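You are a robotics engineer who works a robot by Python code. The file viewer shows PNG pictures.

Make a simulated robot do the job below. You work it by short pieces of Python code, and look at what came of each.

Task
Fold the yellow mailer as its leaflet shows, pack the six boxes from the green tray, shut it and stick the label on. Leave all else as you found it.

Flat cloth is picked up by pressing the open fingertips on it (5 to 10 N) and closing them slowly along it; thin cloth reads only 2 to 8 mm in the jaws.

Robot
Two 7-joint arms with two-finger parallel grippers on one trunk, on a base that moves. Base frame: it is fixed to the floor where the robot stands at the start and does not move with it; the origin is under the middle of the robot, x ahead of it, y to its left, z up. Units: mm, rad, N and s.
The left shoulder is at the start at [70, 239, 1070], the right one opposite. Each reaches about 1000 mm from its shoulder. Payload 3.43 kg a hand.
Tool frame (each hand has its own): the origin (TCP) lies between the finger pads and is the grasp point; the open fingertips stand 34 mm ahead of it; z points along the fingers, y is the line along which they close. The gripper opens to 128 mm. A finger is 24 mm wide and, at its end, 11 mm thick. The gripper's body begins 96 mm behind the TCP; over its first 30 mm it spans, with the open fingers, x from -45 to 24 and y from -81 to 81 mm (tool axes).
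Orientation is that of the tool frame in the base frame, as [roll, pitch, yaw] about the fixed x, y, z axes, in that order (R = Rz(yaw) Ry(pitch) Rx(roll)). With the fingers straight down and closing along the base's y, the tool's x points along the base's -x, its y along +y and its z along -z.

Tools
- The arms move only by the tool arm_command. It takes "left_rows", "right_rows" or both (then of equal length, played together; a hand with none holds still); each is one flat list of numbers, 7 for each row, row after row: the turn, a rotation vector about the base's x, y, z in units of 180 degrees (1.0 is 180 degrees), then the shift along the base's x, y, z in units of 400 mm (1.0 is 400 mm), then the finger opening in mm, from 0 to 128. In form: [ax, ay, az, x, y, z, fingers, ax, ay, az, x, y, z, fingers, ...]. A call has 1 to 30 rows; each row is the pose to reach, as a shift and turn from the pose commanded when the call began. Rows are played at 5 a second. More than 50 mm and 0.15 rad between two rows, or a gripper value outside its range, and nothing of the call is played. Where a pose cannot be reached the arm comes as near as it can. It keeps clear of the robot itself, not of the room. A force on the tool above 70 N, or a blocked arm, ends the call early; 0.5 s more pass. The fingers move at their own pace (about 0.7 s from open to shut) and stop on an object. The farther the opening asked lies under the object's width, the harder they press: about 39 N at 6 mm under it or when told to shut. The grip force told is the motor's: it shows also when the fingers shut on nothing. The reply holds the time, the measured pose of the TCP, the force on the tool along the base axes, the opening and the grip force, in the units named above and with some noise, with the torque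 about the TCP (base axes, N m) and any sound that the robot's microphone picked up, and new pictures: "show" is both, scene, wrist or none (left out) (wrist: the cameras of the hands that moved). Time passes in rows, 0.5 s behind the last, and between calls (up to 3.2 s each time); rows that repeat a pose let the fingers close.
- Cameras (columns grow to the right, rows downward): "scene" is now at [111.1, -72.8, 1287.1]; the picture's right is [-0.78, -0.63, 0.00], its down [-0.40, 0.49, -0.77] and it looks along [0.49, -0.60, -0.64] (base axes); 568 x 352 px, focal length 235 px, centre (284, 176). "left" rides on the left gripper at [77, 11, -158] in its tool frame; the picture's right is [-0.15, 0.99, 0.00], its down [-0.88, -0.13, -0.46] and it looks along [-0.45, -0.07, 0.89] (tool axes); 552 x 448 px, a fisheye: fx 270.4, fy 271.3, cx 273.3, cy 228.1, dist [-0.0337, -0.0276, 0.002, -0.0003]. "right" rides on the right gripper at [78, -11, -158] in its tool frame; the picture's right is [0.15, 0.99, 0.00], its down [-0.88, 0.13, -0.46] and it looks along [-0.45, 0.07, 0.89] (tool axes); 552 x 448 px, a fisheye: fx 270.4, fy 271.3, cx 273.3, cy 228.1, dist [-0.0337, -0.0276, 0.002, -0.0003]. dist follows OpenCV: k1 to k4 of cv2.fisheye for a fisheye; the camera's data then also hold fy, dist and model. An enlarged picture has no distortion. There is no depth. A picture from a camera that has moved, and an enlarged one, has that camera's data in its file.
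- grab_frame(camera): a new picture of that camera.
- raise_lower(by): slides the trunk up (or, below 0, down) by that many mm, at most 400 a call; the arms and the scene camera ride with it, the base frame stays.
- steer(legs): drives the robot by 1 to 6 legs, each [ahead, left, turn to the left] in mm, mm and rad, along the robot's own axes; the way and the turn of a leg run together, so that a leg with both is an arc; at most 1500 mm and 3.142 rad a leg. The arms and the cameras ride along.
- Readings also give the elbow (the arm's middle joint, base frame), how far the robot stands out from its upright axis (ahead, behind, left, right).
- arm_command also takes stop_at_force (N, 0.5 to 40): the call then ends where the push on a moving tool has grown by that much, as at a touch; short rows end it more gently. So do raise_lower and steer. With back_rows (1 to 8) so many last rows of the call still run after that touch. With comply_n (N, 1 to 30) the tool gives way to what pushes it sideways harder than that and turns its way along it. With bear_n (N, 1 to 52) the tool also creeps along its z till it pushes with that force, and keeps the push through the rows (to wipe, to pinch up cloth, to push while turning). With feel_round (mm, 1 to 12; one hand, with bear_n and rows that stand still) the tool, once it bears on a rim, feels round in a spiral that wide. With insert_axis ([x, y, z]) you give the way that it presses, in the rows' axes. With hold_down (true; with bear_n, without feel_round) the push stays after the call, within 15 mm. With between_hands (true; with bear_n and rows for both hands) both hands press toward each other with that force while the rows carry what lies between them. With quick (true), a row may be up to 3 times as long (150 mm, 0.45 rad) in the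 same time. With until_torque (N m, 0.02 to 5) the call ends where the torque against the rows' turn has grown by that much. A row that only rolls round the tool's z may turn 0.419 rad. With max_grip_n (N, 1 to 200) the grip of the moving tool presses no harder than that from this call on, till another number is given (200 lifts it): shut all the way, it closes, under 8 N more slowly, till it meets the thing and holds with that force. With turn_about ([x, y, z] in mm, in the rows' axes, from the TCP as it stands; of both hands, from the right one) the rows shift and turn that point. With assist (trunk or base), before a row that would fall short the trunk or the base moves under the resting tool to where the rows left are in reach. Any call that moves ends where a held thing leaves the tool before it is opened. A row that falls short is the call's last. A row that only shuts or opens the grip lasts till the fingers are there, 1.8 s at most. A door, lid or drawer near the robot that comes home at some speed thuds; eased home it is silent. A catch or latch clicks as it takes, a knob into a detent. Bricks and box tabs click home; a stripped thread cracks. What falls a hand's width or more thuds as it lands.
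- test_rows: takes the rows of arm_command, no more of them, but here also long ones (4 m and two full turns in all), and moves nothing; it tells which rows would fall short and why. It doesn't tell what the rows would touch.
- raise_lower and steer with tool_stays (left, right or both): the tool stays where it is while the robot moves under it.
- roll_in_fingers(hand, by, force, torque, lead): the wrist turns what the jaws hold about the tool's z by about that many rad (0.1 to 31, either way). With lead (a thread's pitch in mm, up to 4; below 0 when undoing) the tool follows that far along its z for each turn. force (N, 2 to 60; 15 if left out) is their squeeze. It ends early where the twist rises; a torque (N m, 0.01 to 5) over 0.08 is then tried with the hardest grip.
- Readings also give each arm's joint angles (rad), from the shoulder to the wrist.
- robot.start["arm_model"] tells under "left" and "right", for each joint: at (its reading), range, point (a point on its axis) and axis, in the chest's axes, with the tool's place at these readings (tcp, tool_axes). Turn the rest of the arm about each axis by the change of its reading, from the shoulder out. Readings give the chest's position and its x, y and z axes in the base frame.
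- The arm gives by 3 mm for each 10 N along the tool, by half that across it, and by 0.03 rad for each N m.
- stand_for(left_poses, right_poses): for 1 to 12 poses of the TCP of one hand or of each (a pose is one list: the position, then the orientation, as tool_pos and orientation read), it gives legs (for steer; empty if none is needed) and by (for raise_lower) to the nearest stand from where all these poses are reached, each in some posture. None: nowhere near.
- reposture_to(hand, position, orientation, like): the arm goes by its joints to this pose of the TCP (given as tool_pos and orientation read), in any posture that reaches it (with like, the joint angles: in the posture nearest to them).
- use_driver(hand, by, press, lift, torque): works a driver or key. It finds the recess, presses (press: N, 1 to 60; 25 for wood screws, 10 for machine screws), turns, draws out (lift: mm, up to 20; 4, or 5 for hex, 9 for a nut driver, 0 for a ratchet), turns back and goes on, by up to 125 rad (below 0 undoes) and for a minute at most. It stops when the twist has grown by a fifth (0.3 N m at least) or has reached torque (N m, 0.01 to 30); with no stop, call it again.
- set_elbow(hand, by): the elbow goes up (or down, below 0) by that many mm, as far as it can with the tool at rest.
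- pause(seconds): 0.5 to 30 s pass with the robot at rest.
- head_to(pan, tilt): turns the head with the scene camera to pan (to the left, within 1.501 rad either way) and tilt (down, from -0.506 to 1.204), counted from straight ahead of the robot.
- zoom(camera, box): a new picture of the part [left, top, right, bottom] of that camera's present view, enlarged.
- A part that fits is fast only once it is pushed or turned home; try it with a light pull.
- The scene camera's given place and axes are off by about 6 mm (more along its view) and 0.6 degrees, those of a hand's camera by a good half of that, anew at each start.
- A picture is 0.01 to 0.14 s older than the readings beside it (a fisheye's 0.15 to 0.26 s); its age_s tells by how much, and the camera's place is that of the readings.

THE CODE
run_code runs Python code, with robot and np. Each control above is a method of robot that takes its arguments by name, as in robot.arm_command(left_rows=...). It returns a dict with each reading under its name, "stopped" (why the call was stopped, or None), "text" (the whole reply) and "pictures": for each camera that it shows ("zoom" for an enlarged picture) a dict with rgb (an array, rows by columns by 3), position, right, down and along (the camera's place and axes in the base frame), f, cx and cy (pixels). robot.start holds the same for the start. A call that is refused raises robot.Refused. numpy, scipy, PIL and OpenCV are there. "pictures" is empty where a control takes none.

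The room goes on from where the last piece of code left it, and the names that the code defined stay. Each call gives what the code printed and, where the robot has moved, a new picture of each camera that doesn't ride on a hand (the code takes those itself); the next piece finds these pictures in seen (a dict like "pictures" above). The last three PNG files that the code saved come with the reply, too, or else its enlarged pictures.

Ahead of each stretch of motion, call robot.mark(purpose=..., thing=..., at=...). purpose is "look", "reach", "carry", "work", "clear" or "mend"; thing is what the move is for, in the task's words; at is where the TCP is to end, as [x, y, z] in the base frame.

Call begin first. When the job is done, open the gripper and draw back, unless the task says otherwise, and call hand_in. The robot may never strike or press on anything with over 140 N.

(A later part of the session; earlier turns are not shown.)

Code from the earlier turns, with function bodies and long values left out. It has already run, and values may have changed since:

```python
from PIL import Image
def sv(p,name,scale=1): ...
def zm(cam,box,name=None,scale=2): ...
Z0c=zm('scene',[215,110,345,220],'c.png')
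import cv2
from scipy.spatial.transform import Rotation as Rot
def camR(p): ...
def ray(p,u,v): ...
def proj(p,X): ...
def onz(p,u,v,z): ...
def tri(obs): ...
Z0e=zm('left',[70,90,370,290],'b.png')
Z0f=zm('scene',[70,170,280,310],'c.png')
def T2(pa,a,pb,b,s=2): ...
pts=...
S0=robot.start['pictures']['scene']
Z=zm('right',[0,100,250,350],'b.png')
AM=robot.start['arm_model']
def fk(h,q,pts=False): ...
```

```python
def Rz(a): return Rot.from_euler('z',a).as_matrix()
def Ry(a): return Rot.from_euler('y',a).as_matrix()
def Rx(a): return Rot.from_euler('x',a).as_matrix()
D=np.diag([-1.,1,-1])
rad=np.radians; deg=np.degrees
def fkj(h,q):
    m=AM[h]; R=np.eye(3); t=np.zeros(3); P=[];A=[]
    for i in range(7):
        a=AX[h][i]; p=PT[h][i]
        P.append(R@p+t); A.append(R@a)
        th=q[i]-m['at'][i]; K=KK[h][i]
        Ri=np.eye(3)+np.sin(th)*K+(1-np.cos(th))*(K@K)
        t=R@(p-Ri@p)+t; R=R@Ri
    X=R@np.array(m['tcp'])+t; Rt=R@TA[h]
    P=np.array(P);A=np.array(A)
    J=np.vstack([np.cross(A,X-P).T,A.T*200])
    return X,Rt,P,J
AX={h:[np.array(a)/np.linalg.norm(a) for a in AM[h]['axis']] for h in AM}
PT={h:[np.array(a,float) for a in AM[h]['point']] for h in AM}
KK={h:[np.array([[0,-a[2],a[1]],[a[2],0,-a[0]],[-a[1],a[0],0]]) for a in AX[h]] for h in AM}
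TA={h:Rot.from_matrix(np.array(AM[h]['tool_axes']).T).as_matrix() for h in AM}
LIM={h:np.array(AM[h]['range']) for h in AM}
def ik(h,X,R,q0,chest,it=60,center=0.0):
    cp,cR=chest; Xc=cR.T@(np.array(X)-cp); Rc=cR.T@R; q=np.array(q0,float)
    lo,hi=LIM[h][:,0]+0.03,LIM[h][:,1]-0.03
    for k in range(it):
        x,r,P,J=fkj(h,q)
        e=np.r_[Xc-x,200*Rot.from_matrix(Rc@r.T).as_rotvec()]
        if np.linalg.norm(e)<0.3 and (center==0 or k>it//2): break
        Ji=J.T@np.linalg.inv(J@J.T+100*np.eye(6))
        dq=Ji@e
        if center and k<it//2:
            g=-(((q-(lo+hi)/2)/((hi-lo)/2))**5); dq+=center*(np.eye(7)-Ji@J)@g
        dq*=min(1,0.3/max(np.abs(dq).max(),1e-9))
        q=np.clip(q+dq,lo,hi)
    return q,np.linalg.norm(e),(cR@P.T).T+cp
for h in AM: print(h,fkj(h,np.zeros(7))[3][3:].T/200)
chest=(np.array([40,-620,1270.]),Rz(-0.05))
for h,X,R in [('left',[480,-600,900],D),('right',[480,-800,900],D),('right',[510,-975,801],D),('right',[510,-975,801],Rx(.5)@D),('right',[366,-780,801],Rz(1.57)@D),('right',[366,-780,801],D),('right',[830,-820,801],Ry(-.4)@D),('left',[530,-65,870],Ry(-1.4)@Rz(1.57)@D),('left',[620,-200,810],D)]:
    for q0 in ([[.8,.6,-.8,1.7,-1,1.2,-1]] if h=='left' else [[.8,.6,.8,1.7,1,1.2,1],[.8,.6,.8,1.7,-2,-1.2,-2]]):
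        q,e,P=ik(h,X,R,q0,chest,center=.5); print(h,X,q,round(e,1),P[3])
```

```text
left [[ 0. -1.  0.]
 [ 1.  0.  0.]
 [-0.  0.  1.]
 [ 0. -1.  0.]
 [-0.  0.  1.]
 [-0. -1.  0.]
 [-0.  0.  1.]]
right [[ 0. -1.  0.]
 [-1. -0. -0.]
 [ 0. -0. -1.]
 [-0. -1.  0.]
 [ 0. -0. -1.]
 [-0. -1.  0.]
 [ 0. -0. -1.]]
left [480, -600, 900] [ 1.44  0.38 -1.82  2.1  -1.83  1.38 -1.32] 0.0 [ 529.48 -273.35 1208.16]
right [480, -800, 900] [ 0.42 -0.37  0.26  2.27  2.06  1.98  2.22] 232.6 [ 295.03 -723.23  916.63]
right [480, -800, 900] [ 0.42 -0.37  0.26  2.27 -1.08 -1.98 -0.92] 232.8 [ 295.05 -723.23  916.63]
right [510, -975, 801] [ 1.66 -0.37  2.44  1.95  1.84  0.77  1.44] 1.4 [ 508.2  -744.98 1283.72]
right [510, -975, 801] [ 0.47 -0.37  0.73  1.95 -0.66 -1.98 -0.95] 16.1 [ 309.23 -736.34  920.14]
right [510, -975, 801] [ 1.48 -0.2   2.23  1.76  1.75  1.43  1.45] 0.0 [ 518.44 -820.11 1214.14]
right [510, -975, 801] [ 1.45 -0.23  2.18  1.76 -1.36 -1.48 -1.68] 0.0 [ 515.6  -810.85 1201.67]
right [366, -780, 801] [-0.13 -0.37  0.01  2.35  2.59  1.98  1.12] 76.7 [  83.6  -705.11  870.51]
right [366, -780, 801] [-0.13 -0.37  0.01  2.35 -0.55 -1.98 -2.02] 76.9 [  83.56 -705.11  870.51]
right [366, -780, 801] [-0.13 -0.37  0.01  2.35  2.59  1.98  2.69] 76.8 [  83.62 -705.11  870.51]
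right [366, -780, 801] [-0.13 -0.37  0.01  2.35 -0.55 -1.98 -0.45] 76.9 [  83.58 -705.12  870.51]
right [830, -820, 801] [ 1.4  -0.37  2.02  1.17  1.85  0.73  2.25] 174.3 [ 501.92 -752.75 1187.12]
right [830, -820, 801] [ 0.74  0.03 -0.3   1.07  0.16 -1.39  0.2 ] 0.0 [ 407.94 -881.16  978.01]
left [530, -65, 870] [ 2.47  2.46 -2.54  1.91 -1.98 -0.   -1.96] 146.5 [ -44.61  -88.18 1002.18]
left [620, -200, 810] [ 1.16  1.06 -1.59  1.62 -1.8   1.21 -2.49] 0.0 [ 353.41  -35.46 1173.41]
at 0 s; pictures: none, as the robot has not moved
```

```python
from scipy.spatial.transform import Slerp
from scipy.interpolate import PchipInterpolator, CubicSpline
ST=dict(robot.start)
CMD={}
def meas(h,r=None):
    r=r or ST
    return np.array(r[h+'_tool_pos'],float),Rot.from_euler('xyz',r[h+'_orientation']).as_matrix()
def sync(h,g=None):
    p,R=meas(h); CMD[h]=[p,R,(CMD[h][2] if g is None else g)]
for h in ('left','right'): sync(h,128.)
def upd(r):
    for k,v in r.items():
        if k!='pictures': ST[k]=v
def show(r=None,hs=('left','right')):
    r=r or ST
    print('t',r['time'],'stopped:',r['stopped'])
    for h in hs:
        print(' ',h,'p',np.array(r[h+'_tool_pos']),'o',np.array(r[h+'_orientation']).round(3).tolist(),'F',np.array(r[h+'_contact_force']),'M',np.array(r[h+'_moment']),'w',r[h+'_grip_width'],r[h+'_grip_force'],'\n     q',np.array(r[h+'_joint angles']),'elb',np.array(r[h+'_elbow']).round(0))
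    keys=('time','left_','right_','trunk','robot x','stands','chest','head pan')
    for ln in r['text'].split('\n'):
        if ln and not ln.startswith(keys): print('  >',ln)
def chestnow(): return (np.array(ST['chest position'],float),Rot.from_matrix(np.array(ST['chest axes'],float).T).as_matrix())
def ang(Ra,Rb): return np.linalg.norm(Rot.from_matrix(Ra@Rb.T).as_rotvec())
def seg(start,wps,step=35.,astep=0.11,n=None,ease=True):
    """smooth path through waypoints (p,R,g); returns list of poses"""
    W=[start]+[[np.array(w[0],float),(w[1]),w[2]] for w in wps]
    for i in range(1,len(W)):
        if W[i][1] is None: W[i][1]=W[i-1][1]
        if W[i][2] is None: W[i][2]=W[i-1][2]
    d=[max(np.linalg.norm(W[i+1][0]-W[i][0])/step,ang(W[i+1][1],W[i][1])/astep,0.3) for i in range(len(W)-1)]
    s=np.r_[0,np.cumsum(d)]
    P=PchipInterpolator(s,np.array([w[0] for w in W]),axis=0)
    SL=Slerp(s,Rot.from_matrix(np.array([w[1] for w in W])))
    N=n or int(np.ceil(s[-1]*(1.15 if ease else 1)))+(1 if ease else 0)
    t=np.arange(1,N+1)/N
    if ease:
        a=min(0.5,max(0.12,1.5/N)); vm=1/(1-a)
        t=np.where(t<a,vm*t*t/(2*a),np.where(t>1-a,1-vm*(1-t)**2/(2*a),vm*(t-a/2)))
    t=np.clip(t*s[-1],0,s[-1])
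    G=np.interp(t,s,[w[2] for w in W])
    return [[P(x),SL(x).as_matrix(),float(g)] for x,g in zip(t,G)]
def torows(start,poses):
    out=[]
    for p,R,g in poses:
        out+=list(Rot.from_matrix(R@start[1].T).as_rotvec()/np.pi)+list((p-start[0])/400)+[float(np.clip(g,0,128))]
    return [float(x) for x in out]
def pad(poses,n): return poses+[poses[-1]]*(n-len(poses))
def test(L=None,R=None):
    n=max(len(L or []),len(R or [])); kw={}
    for h,ps in (('left',L),('right',R)):
        if ps:
            ps=pad(ps,n)
            if n>30: ps=[ps[i] for i in np.unique(np.round(np.linspace(0,n-1,30)).astype(int))]
            kw[h+'_rows']=torows(CMD[h],ps)
    r=robot.test_rows(**kw); print(r['text']); return r
def play(L=None,R=None,quiet=False,**kw):
    n=max(len(L or []),len(R or []))
    PS={h:pad(ps,n) for h,ps in (('left',L),('right',R)) if ps}
    for i in range(0,n,30):
        a={h+'_rows':torows(CMD[h],ps[i:i+30]) for h,ps in PS.items()}
        r=robot.arm_command(**a,**kw); upd(r)
        for h,ps in PS.items():
            e=ps[i:i+30][-1]; CMD[h]=[np.array(e[0]),e[1],e[2]]
            if r['stopped'] or any(k in kw for k in ('bear_n','comply_n')): sync(h)
        if r['stopped']: break
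    if not quiet: show(r)
    return r
robot.mark(purpose='reach',thing='yellow mailer',at=[480,-560,950])
r=robot.raise_lower(by=320,tool_stays='both'); upd(r); print(r['text'])
for h in ('left','right'): sync(h)
```

```text
time: 5.3
left_tool_pos: [513.3, -90.2, 944.6]
left_orientation: [3.14, -0.002, 3.14]
left_contact_force: [-0.3, -0.1, 0.2]
left_moment: [0.0, 0.02, 0.01]
left_grip_width: 128.0
left_grip_force: 0.0
left_joint angles: [1.208, 0.086, -1.672, 1.587, -1.937, 1.452, -1.6]
left_elbow: [472.8, 244.8, 1232.8]
right_tool_pos: [81.1, -692.6, 960.7]
right_orientation: [3.14, -0.001, 3.142]
right_contact_force: [-0.8, 0.1, 0.0]
right_moment: [-0.01, -0.01, 0.02]
right_grip_width: 128.2
right_grip_force: 0.1
right_joint angles: [1.93, 0.953, 2.096, 1.955, -1.45, -0.737, -2.904]
right_elbow: [285.8, -604.5, 1450.6]
trunk travel left (down, up): [-870.0, 70.0]
robot x, y, heading: [1.5, -0.4, 0.001]
stands out: [575.0, 299.0, 310.0, 773.0]
chest position: [4.8, -4.1, 1388.3]
chest axes: [[1.0, 0.0, -0.0031], [0.0, 1.0, 0.0024], [0.0031, -0.0024, 1.0]]
head pan, tilt: [-0.89, 0.684]
at 5 s; pictures: scene
```

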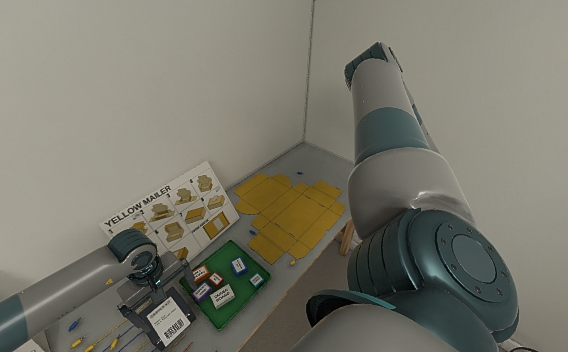

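```python
Z1a=zm('scene',[98,180,190,240],'a.png')
Z1b=zm('scene',[150,160,242,250],'b.png')
Z1c=zm('scene',[225,165,355,270],'c.png')
```

```text
at 5 s; pictures: a.png, b.png, c.png
```

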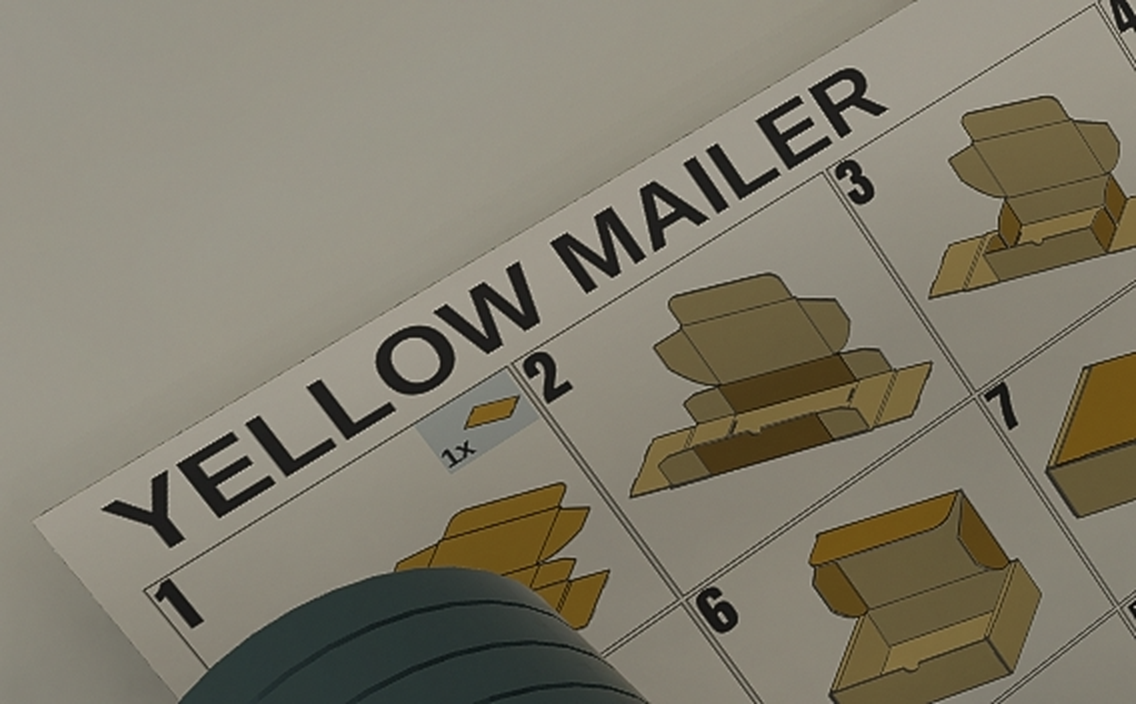

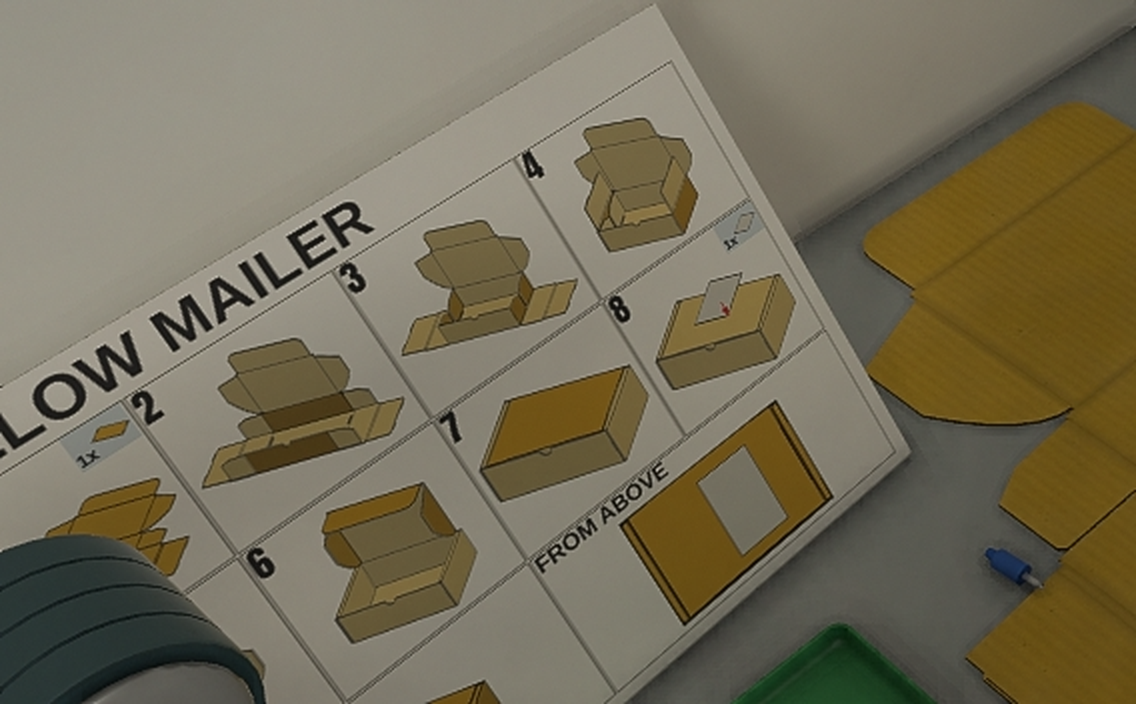

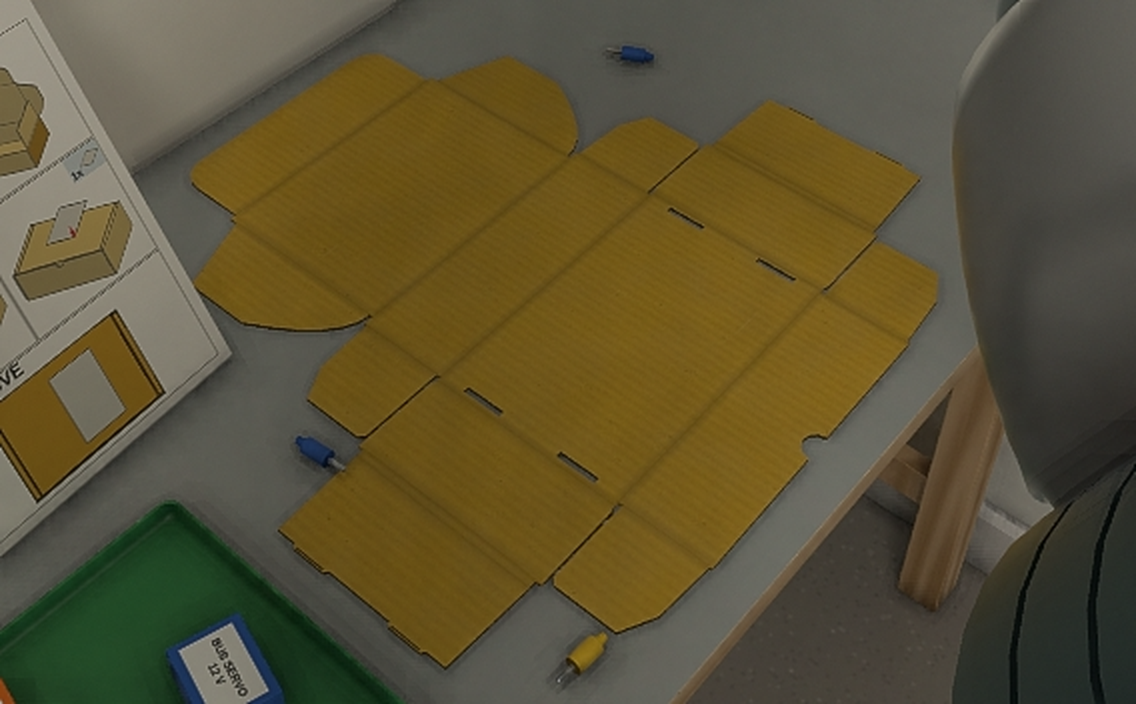

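```python
for n,a,b in [('inner near',(498,627),(446,667)),('inner far',(300,495),(279,530)),('base nl',(708,472),(619,507)),('base fl',(493,352),(438,376)),('base fr',(737,190),(650,191)),('back top l',(411,299),(369,317)),('back top r',(648,158),(572,154)),('lid fl',(260,210),(235,215)),('ear',(708,593),(617,633)),('ftl',(822,531),(712,569))]:
    print(n,*T2(Z0c,a,Z1c,b))
ch=chestnow(); q0=np.array(ST['right_joint angles'])
for X in ([430,-200,980],[400,-250,980]):
  for like in ([0.2,.3,-.3,1.5,.3,-1.6,.3],[0.6,.4,-.9,1.7,.8,-1.6,1.0]):
    q,e,P=ik('right',X,D,like,ch); print(X,q,e,P[3])
    for t in np.linspace(0,1,7):
        x,r_,P,J=fkj('right',q0+(q-q0)*t); print('    ',(x+ch[0]).round(0),r_[:,2],(P[3]+ch[0]).round(0))
test(R=seg(CMD['right'],[([300,-520,980],D,60),([430,-200,980],D,60)]))
```

```text
inner near [ 454.32 -424.26  759.15] [0.9 0.9]
inner far [ 596.56 -428.34  759.14] [1.1 1.1]
base nl [ 439.17 -572.71  764.16] [1.2 1.2]
base fl [ 598.4  -580.74  763.04] [1.2 1.2]
base fr [ 591.58 -819.04  764.29] [1. 1.]
back top l [ 671.78 -589.02  763.84] [0.6 0.6]
back top r [ 663.36 -813.89  765.3 ] [1.2 1.2]
lid fl [ 821.34 -599.82  763.83] [0.7 0.7]
ear [ 388.82 -502.65  762.18] [1.2 1.2]
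ftl [ 368.68 -572.55  763.97] [1.3 1.3]
[430, -200, 980] [ 0.57  0.65 -0.85  2.24  0.94 -1.98  1.17] 0.272758594267505 [ 281.21 -480.84 1100.4 ]
     [  80. -692.  966.] [ 0. -0. -1.] [ 287. -607. 1455.]
     [ -90. -830. 1183.] [-0.35 -0.51 -0.78] [ 309. -598. 1422.]
     [ -37. -889. 1509.] [-0.37 -0.92 -0.16] [ 331. -583. 1381.]
     [ 257. -801. 1717.] [ 0.19 -0.92  0.35] [ 350. -562. 1326.]
     [ 587. -580. 1618.] [ 0.85 -0.51  0.14] [ 353. -537. 1257.]
     [ 667. -336. 1278.] [ 0.8  -0.07 -0.6 ] [ 333. -509. 1178.]
     [ 431. -201.  982.] [ 0. -0. -1.] [ 282. -482. 1102.]
[430, -200, 980] [ 0.58  0.65 -0.86  2.24  0.94 -1.97  1.17] 0.08159865895861801 [ 282.41 -482.36 1102.55]
     [  80. -692.  966.] [ 0. -0. -1.] [ 287. -607. 1455.]
     [ -91. -830. 1184.] [-0.36 -0.52 -0.78] [ 309. -598. 1422.]
     [ -39. -889. 1511.] [-0.37 -0.92 -0.15] [ 331. -583. 1382.]
     [ 257. -800. 1720.] [ 0.19 -0.91  0.36] [ 349. -563. 1328.]
     [ 587. -578. 1620.] [ 0.85 -0.51  0.15] [ 353. -538. 1259.]
     [ 667. -335. 1279.] [ 0.8  -0.06 -0.59] [ 333. -510. 1180.]
     [ 431. -201.  982.] [ 0. -0. -1.] [ 283. -483. 1105.]
[400, -250, 980] [ 0.43  0.75 -0.7   2.33  0.94 -1.98  1.09] 0.2544344551425262 [ 229.13 -517.99 1100.44]
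     [  80. -692.  966.] [ 0. -0. -1.] [ 287. -607. 1455.]
     [-103. -817. 1174.] [-0.37 -0.49 -0.79] [ 304. -602. 1414.]
     [ -69. -876. 1493.] [-0.43 -0.89 -0.17] [ 318. -592. 1369.]
     [ 213. -806. 1703.] [ 0.12 -0.93  0.36] [ 327. -578. 1312.]
     [ 545. -613. 1609.] [ 0.8  -0.58  0.16] [ 321. -559. 1244.]
     [ 634. -389. 1272.] [ 0.8  -0.14 -0.58] [ 290. -539. 1170.]
     [ 401. -251.  982.] [ 0. -0. -1.] [ 230. -519. 1102.]
[400, -250, 980] [ 0.5   0.8  -0.81  2.33  0.98 -1.9   1.14] 0.003215591524526498 [ 240.76 -533.62 1123.4 ]
     [  80. -692.  966.] [ 0. -0. -1.] [ 287. -607. 1455.]
     [-112. -818. 1181.] [-0.39 -0.49 -0.78] [ 300. -604. 1417.]
     [ -81. -870. 1514.] [-0.46 -0.88 -0.12] [ 313. -596. 1376.]
     [ 207. -791. 1735.] [ 0.1  -0.9   0.43] [ 322. -584. 1325.]
     [ 549. -592. 1637.] [ 0.82 -0.53  0.23] [ 319. -568. 1262.]
     [ 642. -373. 1285.] [ 0.83 -0.1  -0.55] [ 294. -551. 1192.]
     [ 401. -251.  982.] [ 0. -0. -1.] [ 242. -534. 1125.]
right hand would fall short: row 18, 19, 20, 21, 22 (row 18: joint 2, 3 at its end (1 is at the shoulder); short by 13.0 mm and 0.0 rad; another posture of the arm reaches the last pose; with assist the robot looks for a place from which the rows are in reach)
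at 5 s; pictures: scene
```

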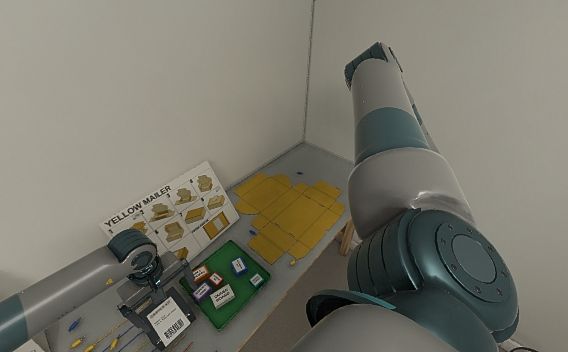

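```python
robot.mark(purpose='reach',thing='yellow mailer',at=[540,90,980])
r=play(L=seg(CMD['left'],[([540,90,980],D,110)]))
Rt=Rz(np.pi/2)@D
q,e,P=ik('right',[400,-230,930],Rt,[0.5,.6,-.7,2.1,.8,-1.8,-0.3],chestnow()); print(q,e,P[3])
robot.mark(purpose='reach',thing='yellow mailer',at=[400,-230,930])
try:
    r=robot.reposture_to(hand='right',position=[400,-230,930],orientation=[float(x) for x in Rot.from_matrix(Rt).as_euler('xyz')],like=[float(x) for x in q]); upd(r); show(r); sync('right')
except robot.Refused as e: print('refused',e)
```

```text
t 8.2 stopped: None
  left p [541.9  90.5 982.1] o [-3.14, 0.002, 3.141] F [-0.4 -0.4  0.5] M [-0.02 -0.03  0.02] w 110.1 0.0 
     q [ 1.28  0.5  -1.65  1.85 -1.88  1.43 -1.75] elb [ 446.  414. 1274.]
  right p [  80.9 -692.6  961.2] o [3.14, -0.001, 3.142] F [ 0.6 -0.3 -0.4] M [ 0.   -0.03  0.  ] w 128.2 0.1 
     q [ 1.93  0.95  2.1   1.95 -1.45 -0.74 -2.9 ] elb [ 286. -604. 1451.]
  > left joints allow a turn about the tool's z of: [1.222, -5.061]
[ 0.41  0.73 -0.82  2.25  0.83 -1.86 -0.49] 0.24772767060810075 [ 223.2  -508.45 1091.2 ]
t 19.3 stopped: None
  left p [539.8  92.  982. ] o [-3.14, 0.002, 3.141] F [-0.3  0.4 -0.2] M [0.   0.02 0.  ] w 110.1 0.0 
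     q [ 1.28  0.49 -1.65  1.85 -1.89  1.43 -1.75] elb [ 444.  413. 1276.]
  right p [ 399.7 -229.6  930.2] o [3.138, 0.001, -1.569] F [0.4 0.6 0. ] M [-0.04  0.01  0.02] w 128.2 0.0 
     q [ 0.41  0.74 -0.83  2.25  0.83 -1.86 -0.49] elb [ 222. -510. 1096.]
at 19 s; pictures: scene
```

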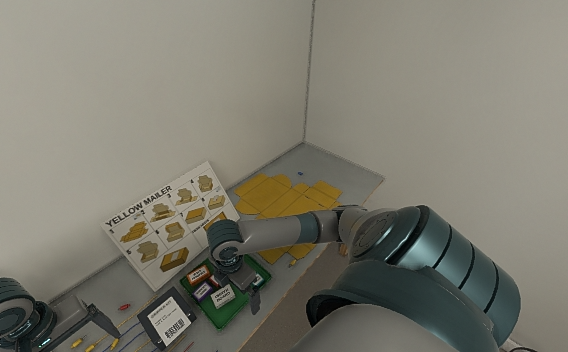

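```python
Z2a=zm('scene',[100,200,195,295],'a.png')
Z2b=zm('scene',[130,235,290,352],'b.png')
R2=robot.grab_frame(camera='right')['pictures']['right']; sv(R2,'c.png',2)
L2=robot.grab_frame(camera='left')['pictures']['left']
Z2d=zm('left',[60,90,260,290])
Z2e=zm('right',[130,80,400,300])
Z2f=zm('scene',[160,180,255,245])
```

```text
at 19 s; pictures: a.png, b.png, c.png
```

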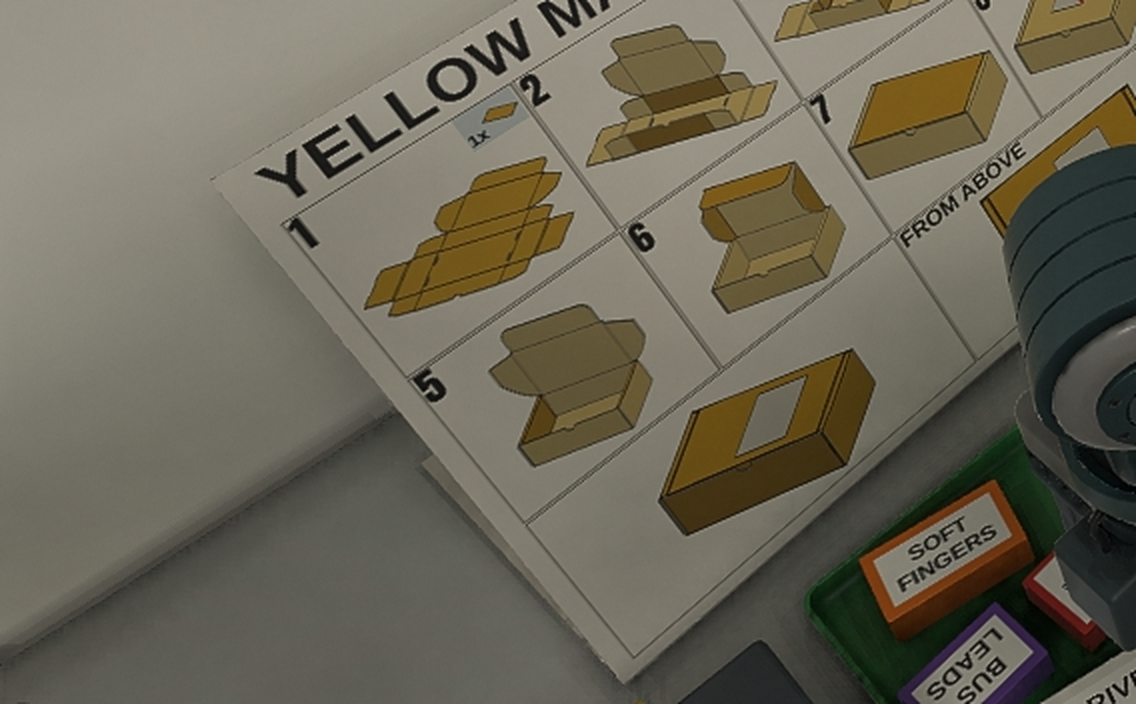

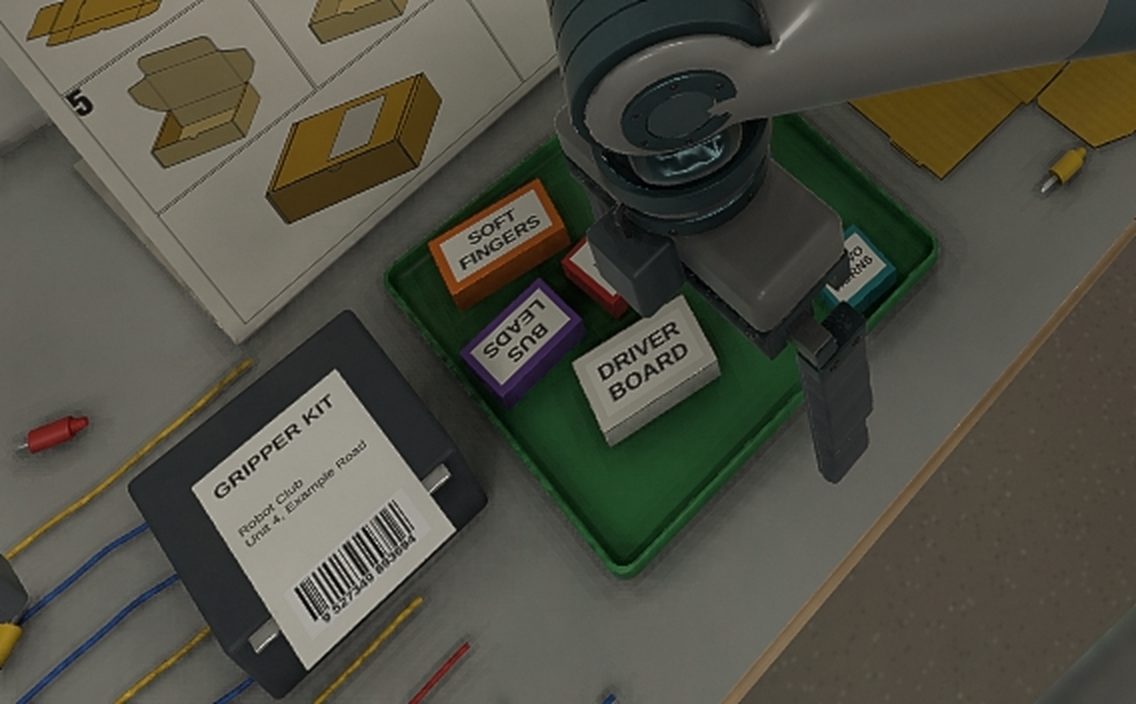

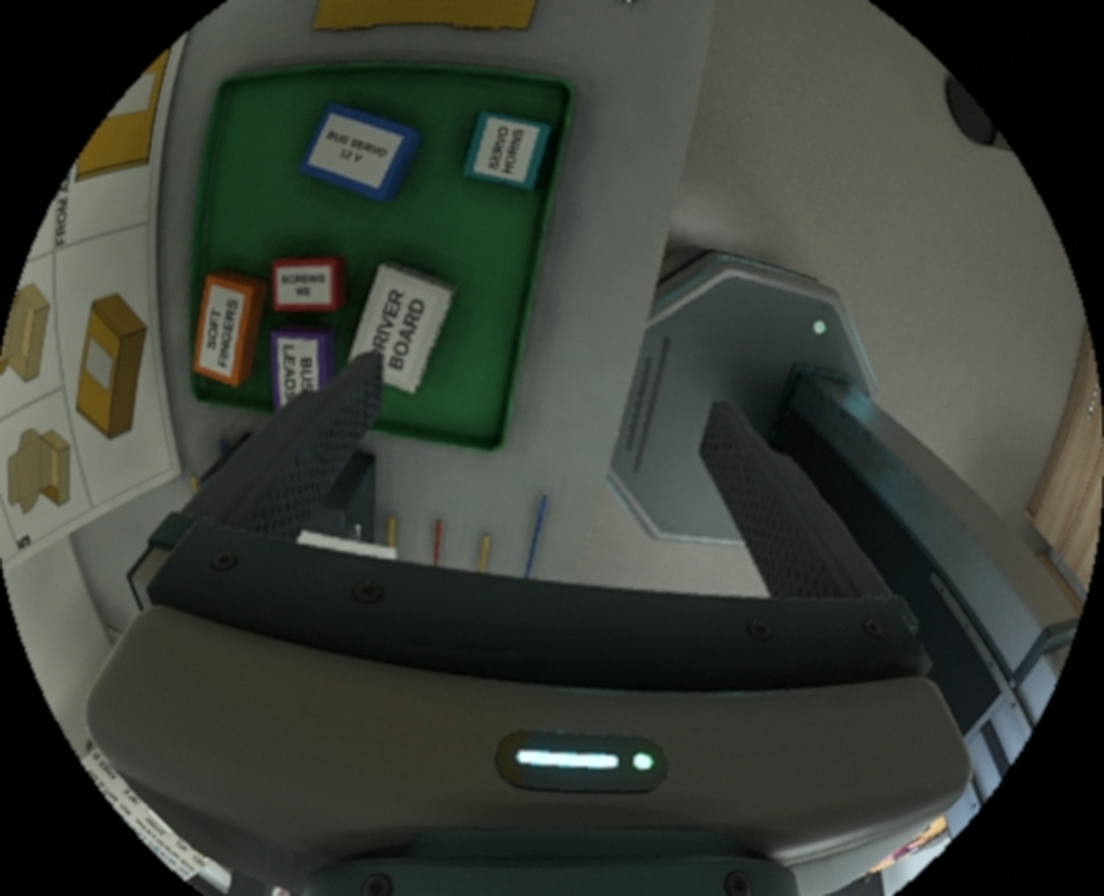

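```python
print(ST['stands out'])
def follow(h,q,poses,chest,center=0):
    out=[]
    for p,R,g in poses:
        q,e,P=ik(h,p,R,q,chest,it=12,center=center); out.append((q,e,P))
    return out
ch0=(np.array([3.7,-2.1,1069.]),np.eye(3))
for h,qs,p0 in (('left',[1.628,0.075,-1.335,1.691,-1.485,1.799,-1.508],[513.4,-90.3,944.8]),('right',[2.189,0.571,1.272,2.021,-2.011,-1.304,-2.611],[80.6,-692.3,961.1])):
    o=follow(h,qs,seg([np.array(p0),D,0],[(np.array(p0)-[0,0,320],D,0)],step=10),ch0); print(h,o[-1][0])
o=follow('left',[1.208,0.086,-1.672,1.587,-1.937,1.452,-1.6],seg([np.array([513.3,-90.2,944.6]),D,0],[([540,90,980],D,0)],step=10),chestnow()); print(o[-1][0])
for ry in (-560,-620):
    chN=(np.array([25,ry,1388.]),Rz(-.05)); p=np.array([20,ry,0])+Rz(-.05)@np.array([400,-230,930]); cur=[p,Rz(-.05)@Rt,0]; q=np.array(ST['right_joint angles'])
    for X,R_ in [([420,-750,796],Rz(1.52)@D),([470,-750,860],Rz(1.52)@D),([760,-830,796],Rz(-.05)@D),([600,-830,900],Rz(-.05)@D),([505,-920,796],Rz(-.05)@D),([505,-820,950],Rz(-.05)@D),([505,-700,830],Rz(-.05)@D)]:
        ps=seg(cur,[(X,R_,0)]); o=follow('right',q,ps,chN); q=o[-1][0]; cur=ps[-1]; print(ry,X,q,round(o[-1][1],1),o[-1][2][3].round(0))
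```

```text
[585.0, 299.0, 481.0, 595.0]
left [ 1.2   0.08 -1.67  1.57 -1.94  1.45 -1.61]
right [ 1.92  0.96  2.12  1.94 -1.46 -0.73 -2.89]
[ 1.27  0.48 -1.65  1.83 -1.89  1.43 -1.76]
-560 [420, -750, 796] [ 0.33  0.57 -0.97  1.93  0.59 -1.63 -0.57] 0.1 [  209. -1015.  1040.]
-560 [470, -750, 860] [ 0.46  0.54 -0.92  1.94  0.7  -1.76 -0.58] 0.1 [  256. -1009.  1058.]
-560 [760, -830, 796] [ 1.02  0.03 -0.53  0.17  0.51 -1.17  0.06] 0.9 [ 460. -817. 1189.]
-560 [600, -830, 900] [ 2.94  2.54  1.47  0.06  1.79 -1.98 -2.97] 1050.9 [   -9. -1014.  1027.]
-560 [505, -920, 796] [ 2.94  2.54  1.66  0.06  2.07 -1.98 -2.97] 880.0 [   -3. -1014.  1026.]
-560 [505, -820, 950] [ 2.94  2.54  1.44  0.06  1.92 -1.98 -2.97] 966.1 [   -9. -1014.  1027.]
-560 [505, -700, 830] [ 2.94  2.54  1.47  0.06  2.04 -1.98 -2.97] 980.4 [   -9. -1014.  1027.]
-620 [420, -750, 796] [ 0.36  0.45 -1.03  1.89  0.54 -1.68 -0.5 ] 0.1 [  228. -1028.  1023.]
-620 [470, -750, 860] [ 0.48  0.42 -0.97  1.91  0.65 -1.81 -0.51] 0.1 [  275. -1021.  1042.]
-620 [760, -830, 796] [ 1.02 -0.05 -0.53  0.17  0.46 -1.17  0.14] 0.9 [ 460. -843. 1189.]
-620 [600, -830, 900] [ 2.14 -0.19  2.54  2.02  2.83 -0.15  0.46] 448.9 [ 454. -817. 1595.]
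-620 [505, -920, 796] [ 1.45 -0.37  2.54  1.7   1.95  0.6   1.57] 9.9 [ 486. -742. 1316.]
-620 [505, -820, 950] [ 1.87 -0.37  2.54  2.09  1.87  0.6   1.69] 178.7 [ 481. -742. 1485.]
-620 [505, -700, 830] [ 1.67 -0.37  2.54  2.01  2.2   0.46  1.66] 346.8 [ 492. -743. 1405.]
at 19 s; pictures: none, as the robot has not moved
```

```python
robot.mark(purpose='reach',thing='yellow mailer',at=[440,-740,900])
r=play(R=seg(CMD['right'],[([375,-120,900],Rt,110)]))
print(ST['stands out'])
if ST['stands out'][3]<545:
    r=robot.steer(legs=[[80,-598,-0.05]]); upd(r); show(r); print(r['robot x, y, heading'],r['stands out'])
    r=robot.head_to(pan=-0.15,tilt=1.1); upd(r)
    for h in ('left','right'): sync(h)
```

```text
t 21.0 stopped: None
  left p [539.9  92.5 981.9] o [-3.14, 0.002, 3.141] F [0.4 0.3 0.3] M [0.02 0.03 0.01] w 110.1 0.0 
     q [ 1.28  0.49 -1.65  1.85 -1.89  1.43 -1.75] elb [ 444.  413. 1276.]
  right p [ 373.7 -120.3  900.9] o [-3.135, -0.003, -1.573] F [ 1.5 -0.6  0.1] M [ 0.01 -0.01  0.01] w 109.9 0.0 
     q [ 0.58  0.56 -1.22  2.21  0.75 -1.82 -0.18] elb [ 285. -442. 1078.]
  > right joints allow a turn about the tool's z of: [3.316, -3.665]
[585.0, 299.0, 481.0, 520.0]
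t 24.6 stopped: None
  left p [ 606.8 -544.2  980.6] o [-3.137, 0.001, 3.082] F [0.1 0.  0. ] M [-0.02 -0.01  0.03] w 110.1 0.1 
     q [ 1.28  0.49 -1.65  1.85 -1.89  1.43 -1.75] elb [ 528. -218. 1275.]
  right p [ 429.1 -746.4  902. ] o [-3.137, -0.002, -1.632] F [ 0.2 -0.1  0.2] M [-0.06  0.02  0.  ] w 109.9 0.2 
     q [ 0.58  0.56 -1.22  2.21  0.75 -1.81 -0.18] elb [  321. -1063.  1078.]
[63.5, -607.7, -0.062] [585.0, 299.0, 483.0, 518.0]
at 26 s; pictures: scene
```

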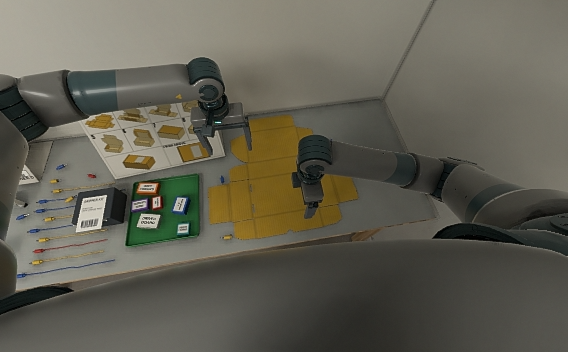

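```python
Z3a=zm('scene',[195,108,375,248],'a.png')
L3=robot.grab_frame(camera='left')['pictures']['left']; sv(L3,'b.png',2)
R3=robot.grab_frame(camera='right')['pictures']['right']; sv(R3,'c.png',2)
print({k:v for k,v in Z3a.items() if k!='rgb'})
```

```text
{'position': array([ 182. , -623.4, 1574.6]), 'right': array([-0.21, -0.98,  0.  ]), 'down': array([-0.87,  0.19, -0.45]), 'along': array([ 0.44, -0.09, -0.89]), 'f': 591.3, 'cx': 281.5, 'cy': 171.0, 'age_s': 0.071}
at 26 s; pictures: a.png, b.png, c.png
```

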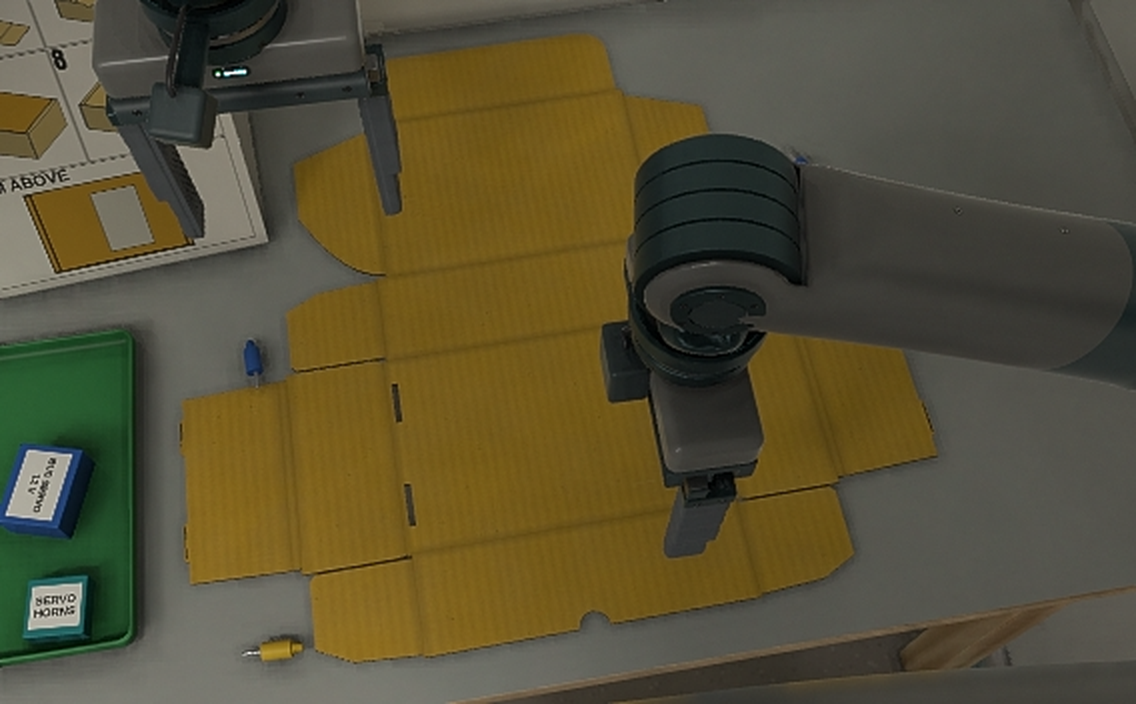

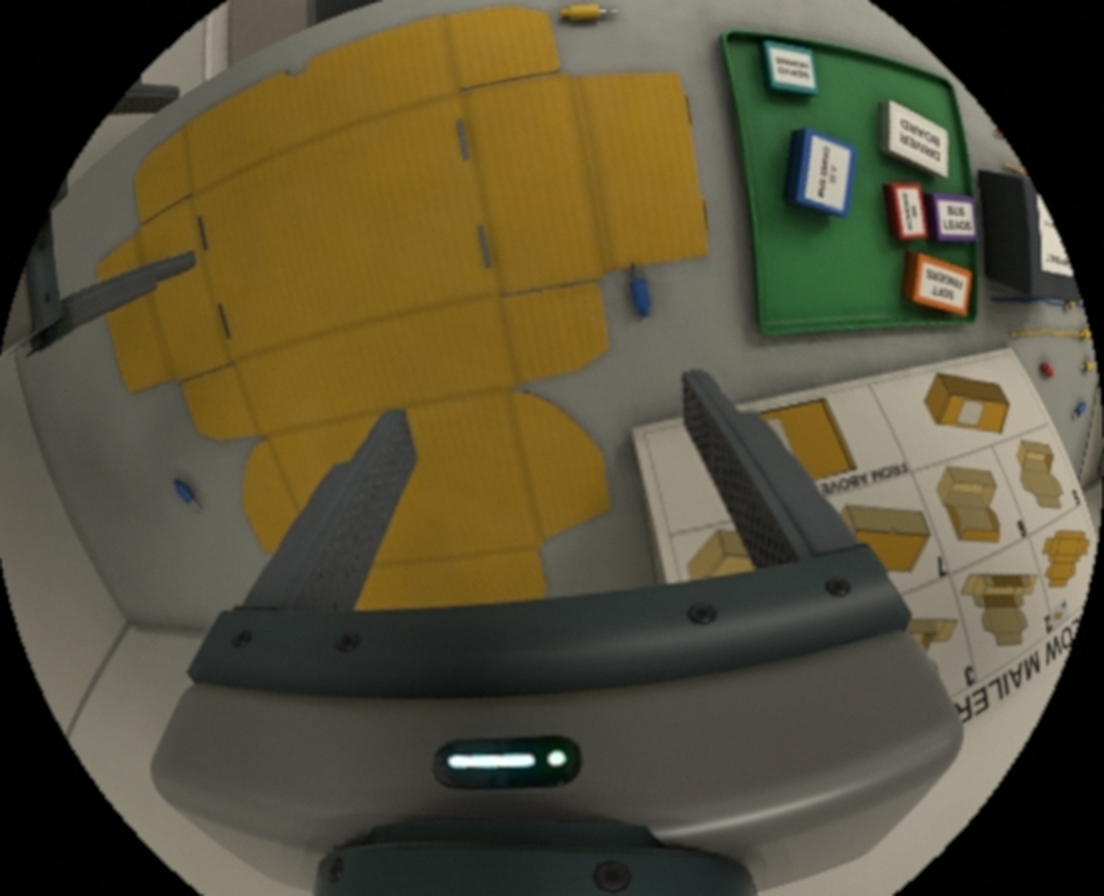

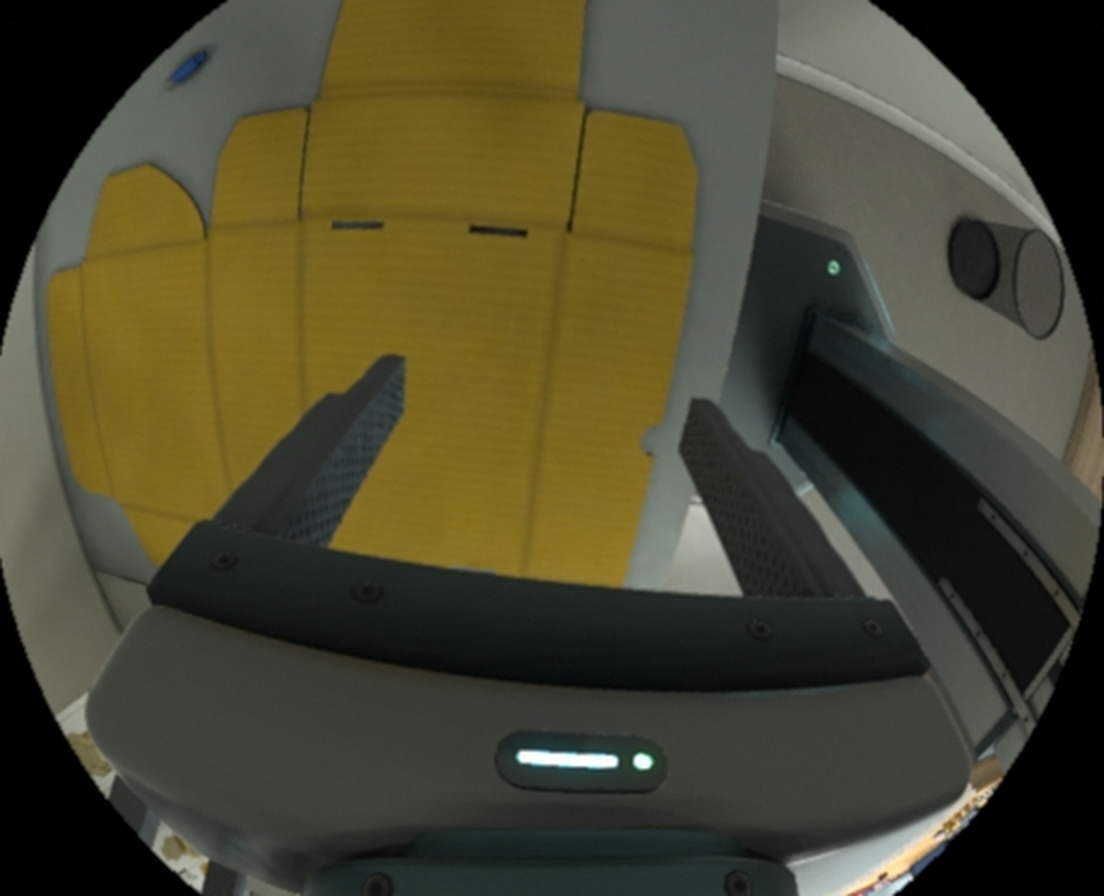

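```python
from PIL import ImageDraw
def zat(cam,X,half,name=None,scale=2,full=None):
    full=full or robot.grab_frame(camera=cam)['pictures'][cam]
    u,v=proj(full,X); H,W=full['rgb'].shape[:2]
    hv=half if cam!='scene' else half*352/568
    u=np.clip(u,half,W-half); v=np.clip(v,hv,H-hv)
    return zm(cam,[float(u-half),float(v-hv),float(u+half),float(v+hv)],name,scale)
def warp(p,O,ex,ey,w,h,res):
    """image of the plane O+ex*i+ey*j"""
    i,j=np.meshgrid((np.arange(int(w*res))+.5)/res,(np.arange(int(h*res))+.5)/res)
    X=np.array(O,float)+i[...,None]*np.array(ex,float)+j[...,None]*np.array(ey,float)
    uv=proj(p,X).astype('float32')-0.5
    front=((X-np.array(p['position']))@np.array(p['along']))>0
    im=cv2.remap(np.asarray(p['rgb']).astype('uint8'),uv[...,0],uv[...,1],cv2.INTER_CUBIC)
    Hh,Ww=p['rgb'].shape[:2]
    m=(uv[...,0]>1)&(uv[...,0]<Ww-2)&(uv[...,1]>1)&(uv[...,1]<Hh-2)&front
    return im,m
def ortho(ps,x0,x1,y0,y1,z,res=2,name=None,grid=50,gain=1.3):
    out=None
    for p in ps:
        im,m=warp(p,[x1,y1,z],[0,-1,0],[-1,0,0],y1-y0,x1-x0,res)
        if out is None: out=im*m[...,None]
        else: out[m]=im[m]
    I=Image.fromarray(np.clip(out*gain,0,255).astype('uint8')); d=ImageDraw.Draw(I)
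    if grid:
        for x in range(int(np.ceil(x0/grid))*grid,int(x1)+1,grid):
            d.text((2,(x1-x)*res),str(x),fill=(255,255,255))
            for y in range(int(np.ceil(y0/grid))*grid,int(y1)+1,grid):
                a,b=(y1-y)*res,(x1-x)*res; d.line([a-3,b,a+3,b],fill=(255,0,0)); d.line([a,b-3,a,b+3],fill=(255,0,0))
        for y in range(int(np.ceil(y0/grid))*grid,int(y1)+1,grid): d.text(((y1-y)*res,2),str(y),fill=(255,255,255))
    if name: I.save(name)
    return I
TL3=[L3]+[zat('left',X,85,full=L3) for X in ([450,-600,764],[520,-480,764],[600,-600,764],[520,-760,764],[720,-560,764])]
TR3=[R3]+[zat('right',X,85,full=R3) for X in ([420,-720,764],[560,-720,764],[700,-830,764],[420,-860,764],[560,-880,764])]
print([round(p['f']) for p in TL3+TR3])
ortho(TL3,340,900,-1000,-400,764,name='a.png'); ortho(TR3,340,900,-1000,-400,764,name='b.png'); ortho([Z1c,Z3a],340,900,-1000,-400,764,name='c.png')
```

```text
[270, 406, 464, 698, 260, 810, 270, 778, 580, 275, 485, 267]
at 26 s; pictures: a.png, b.png, c.png
```

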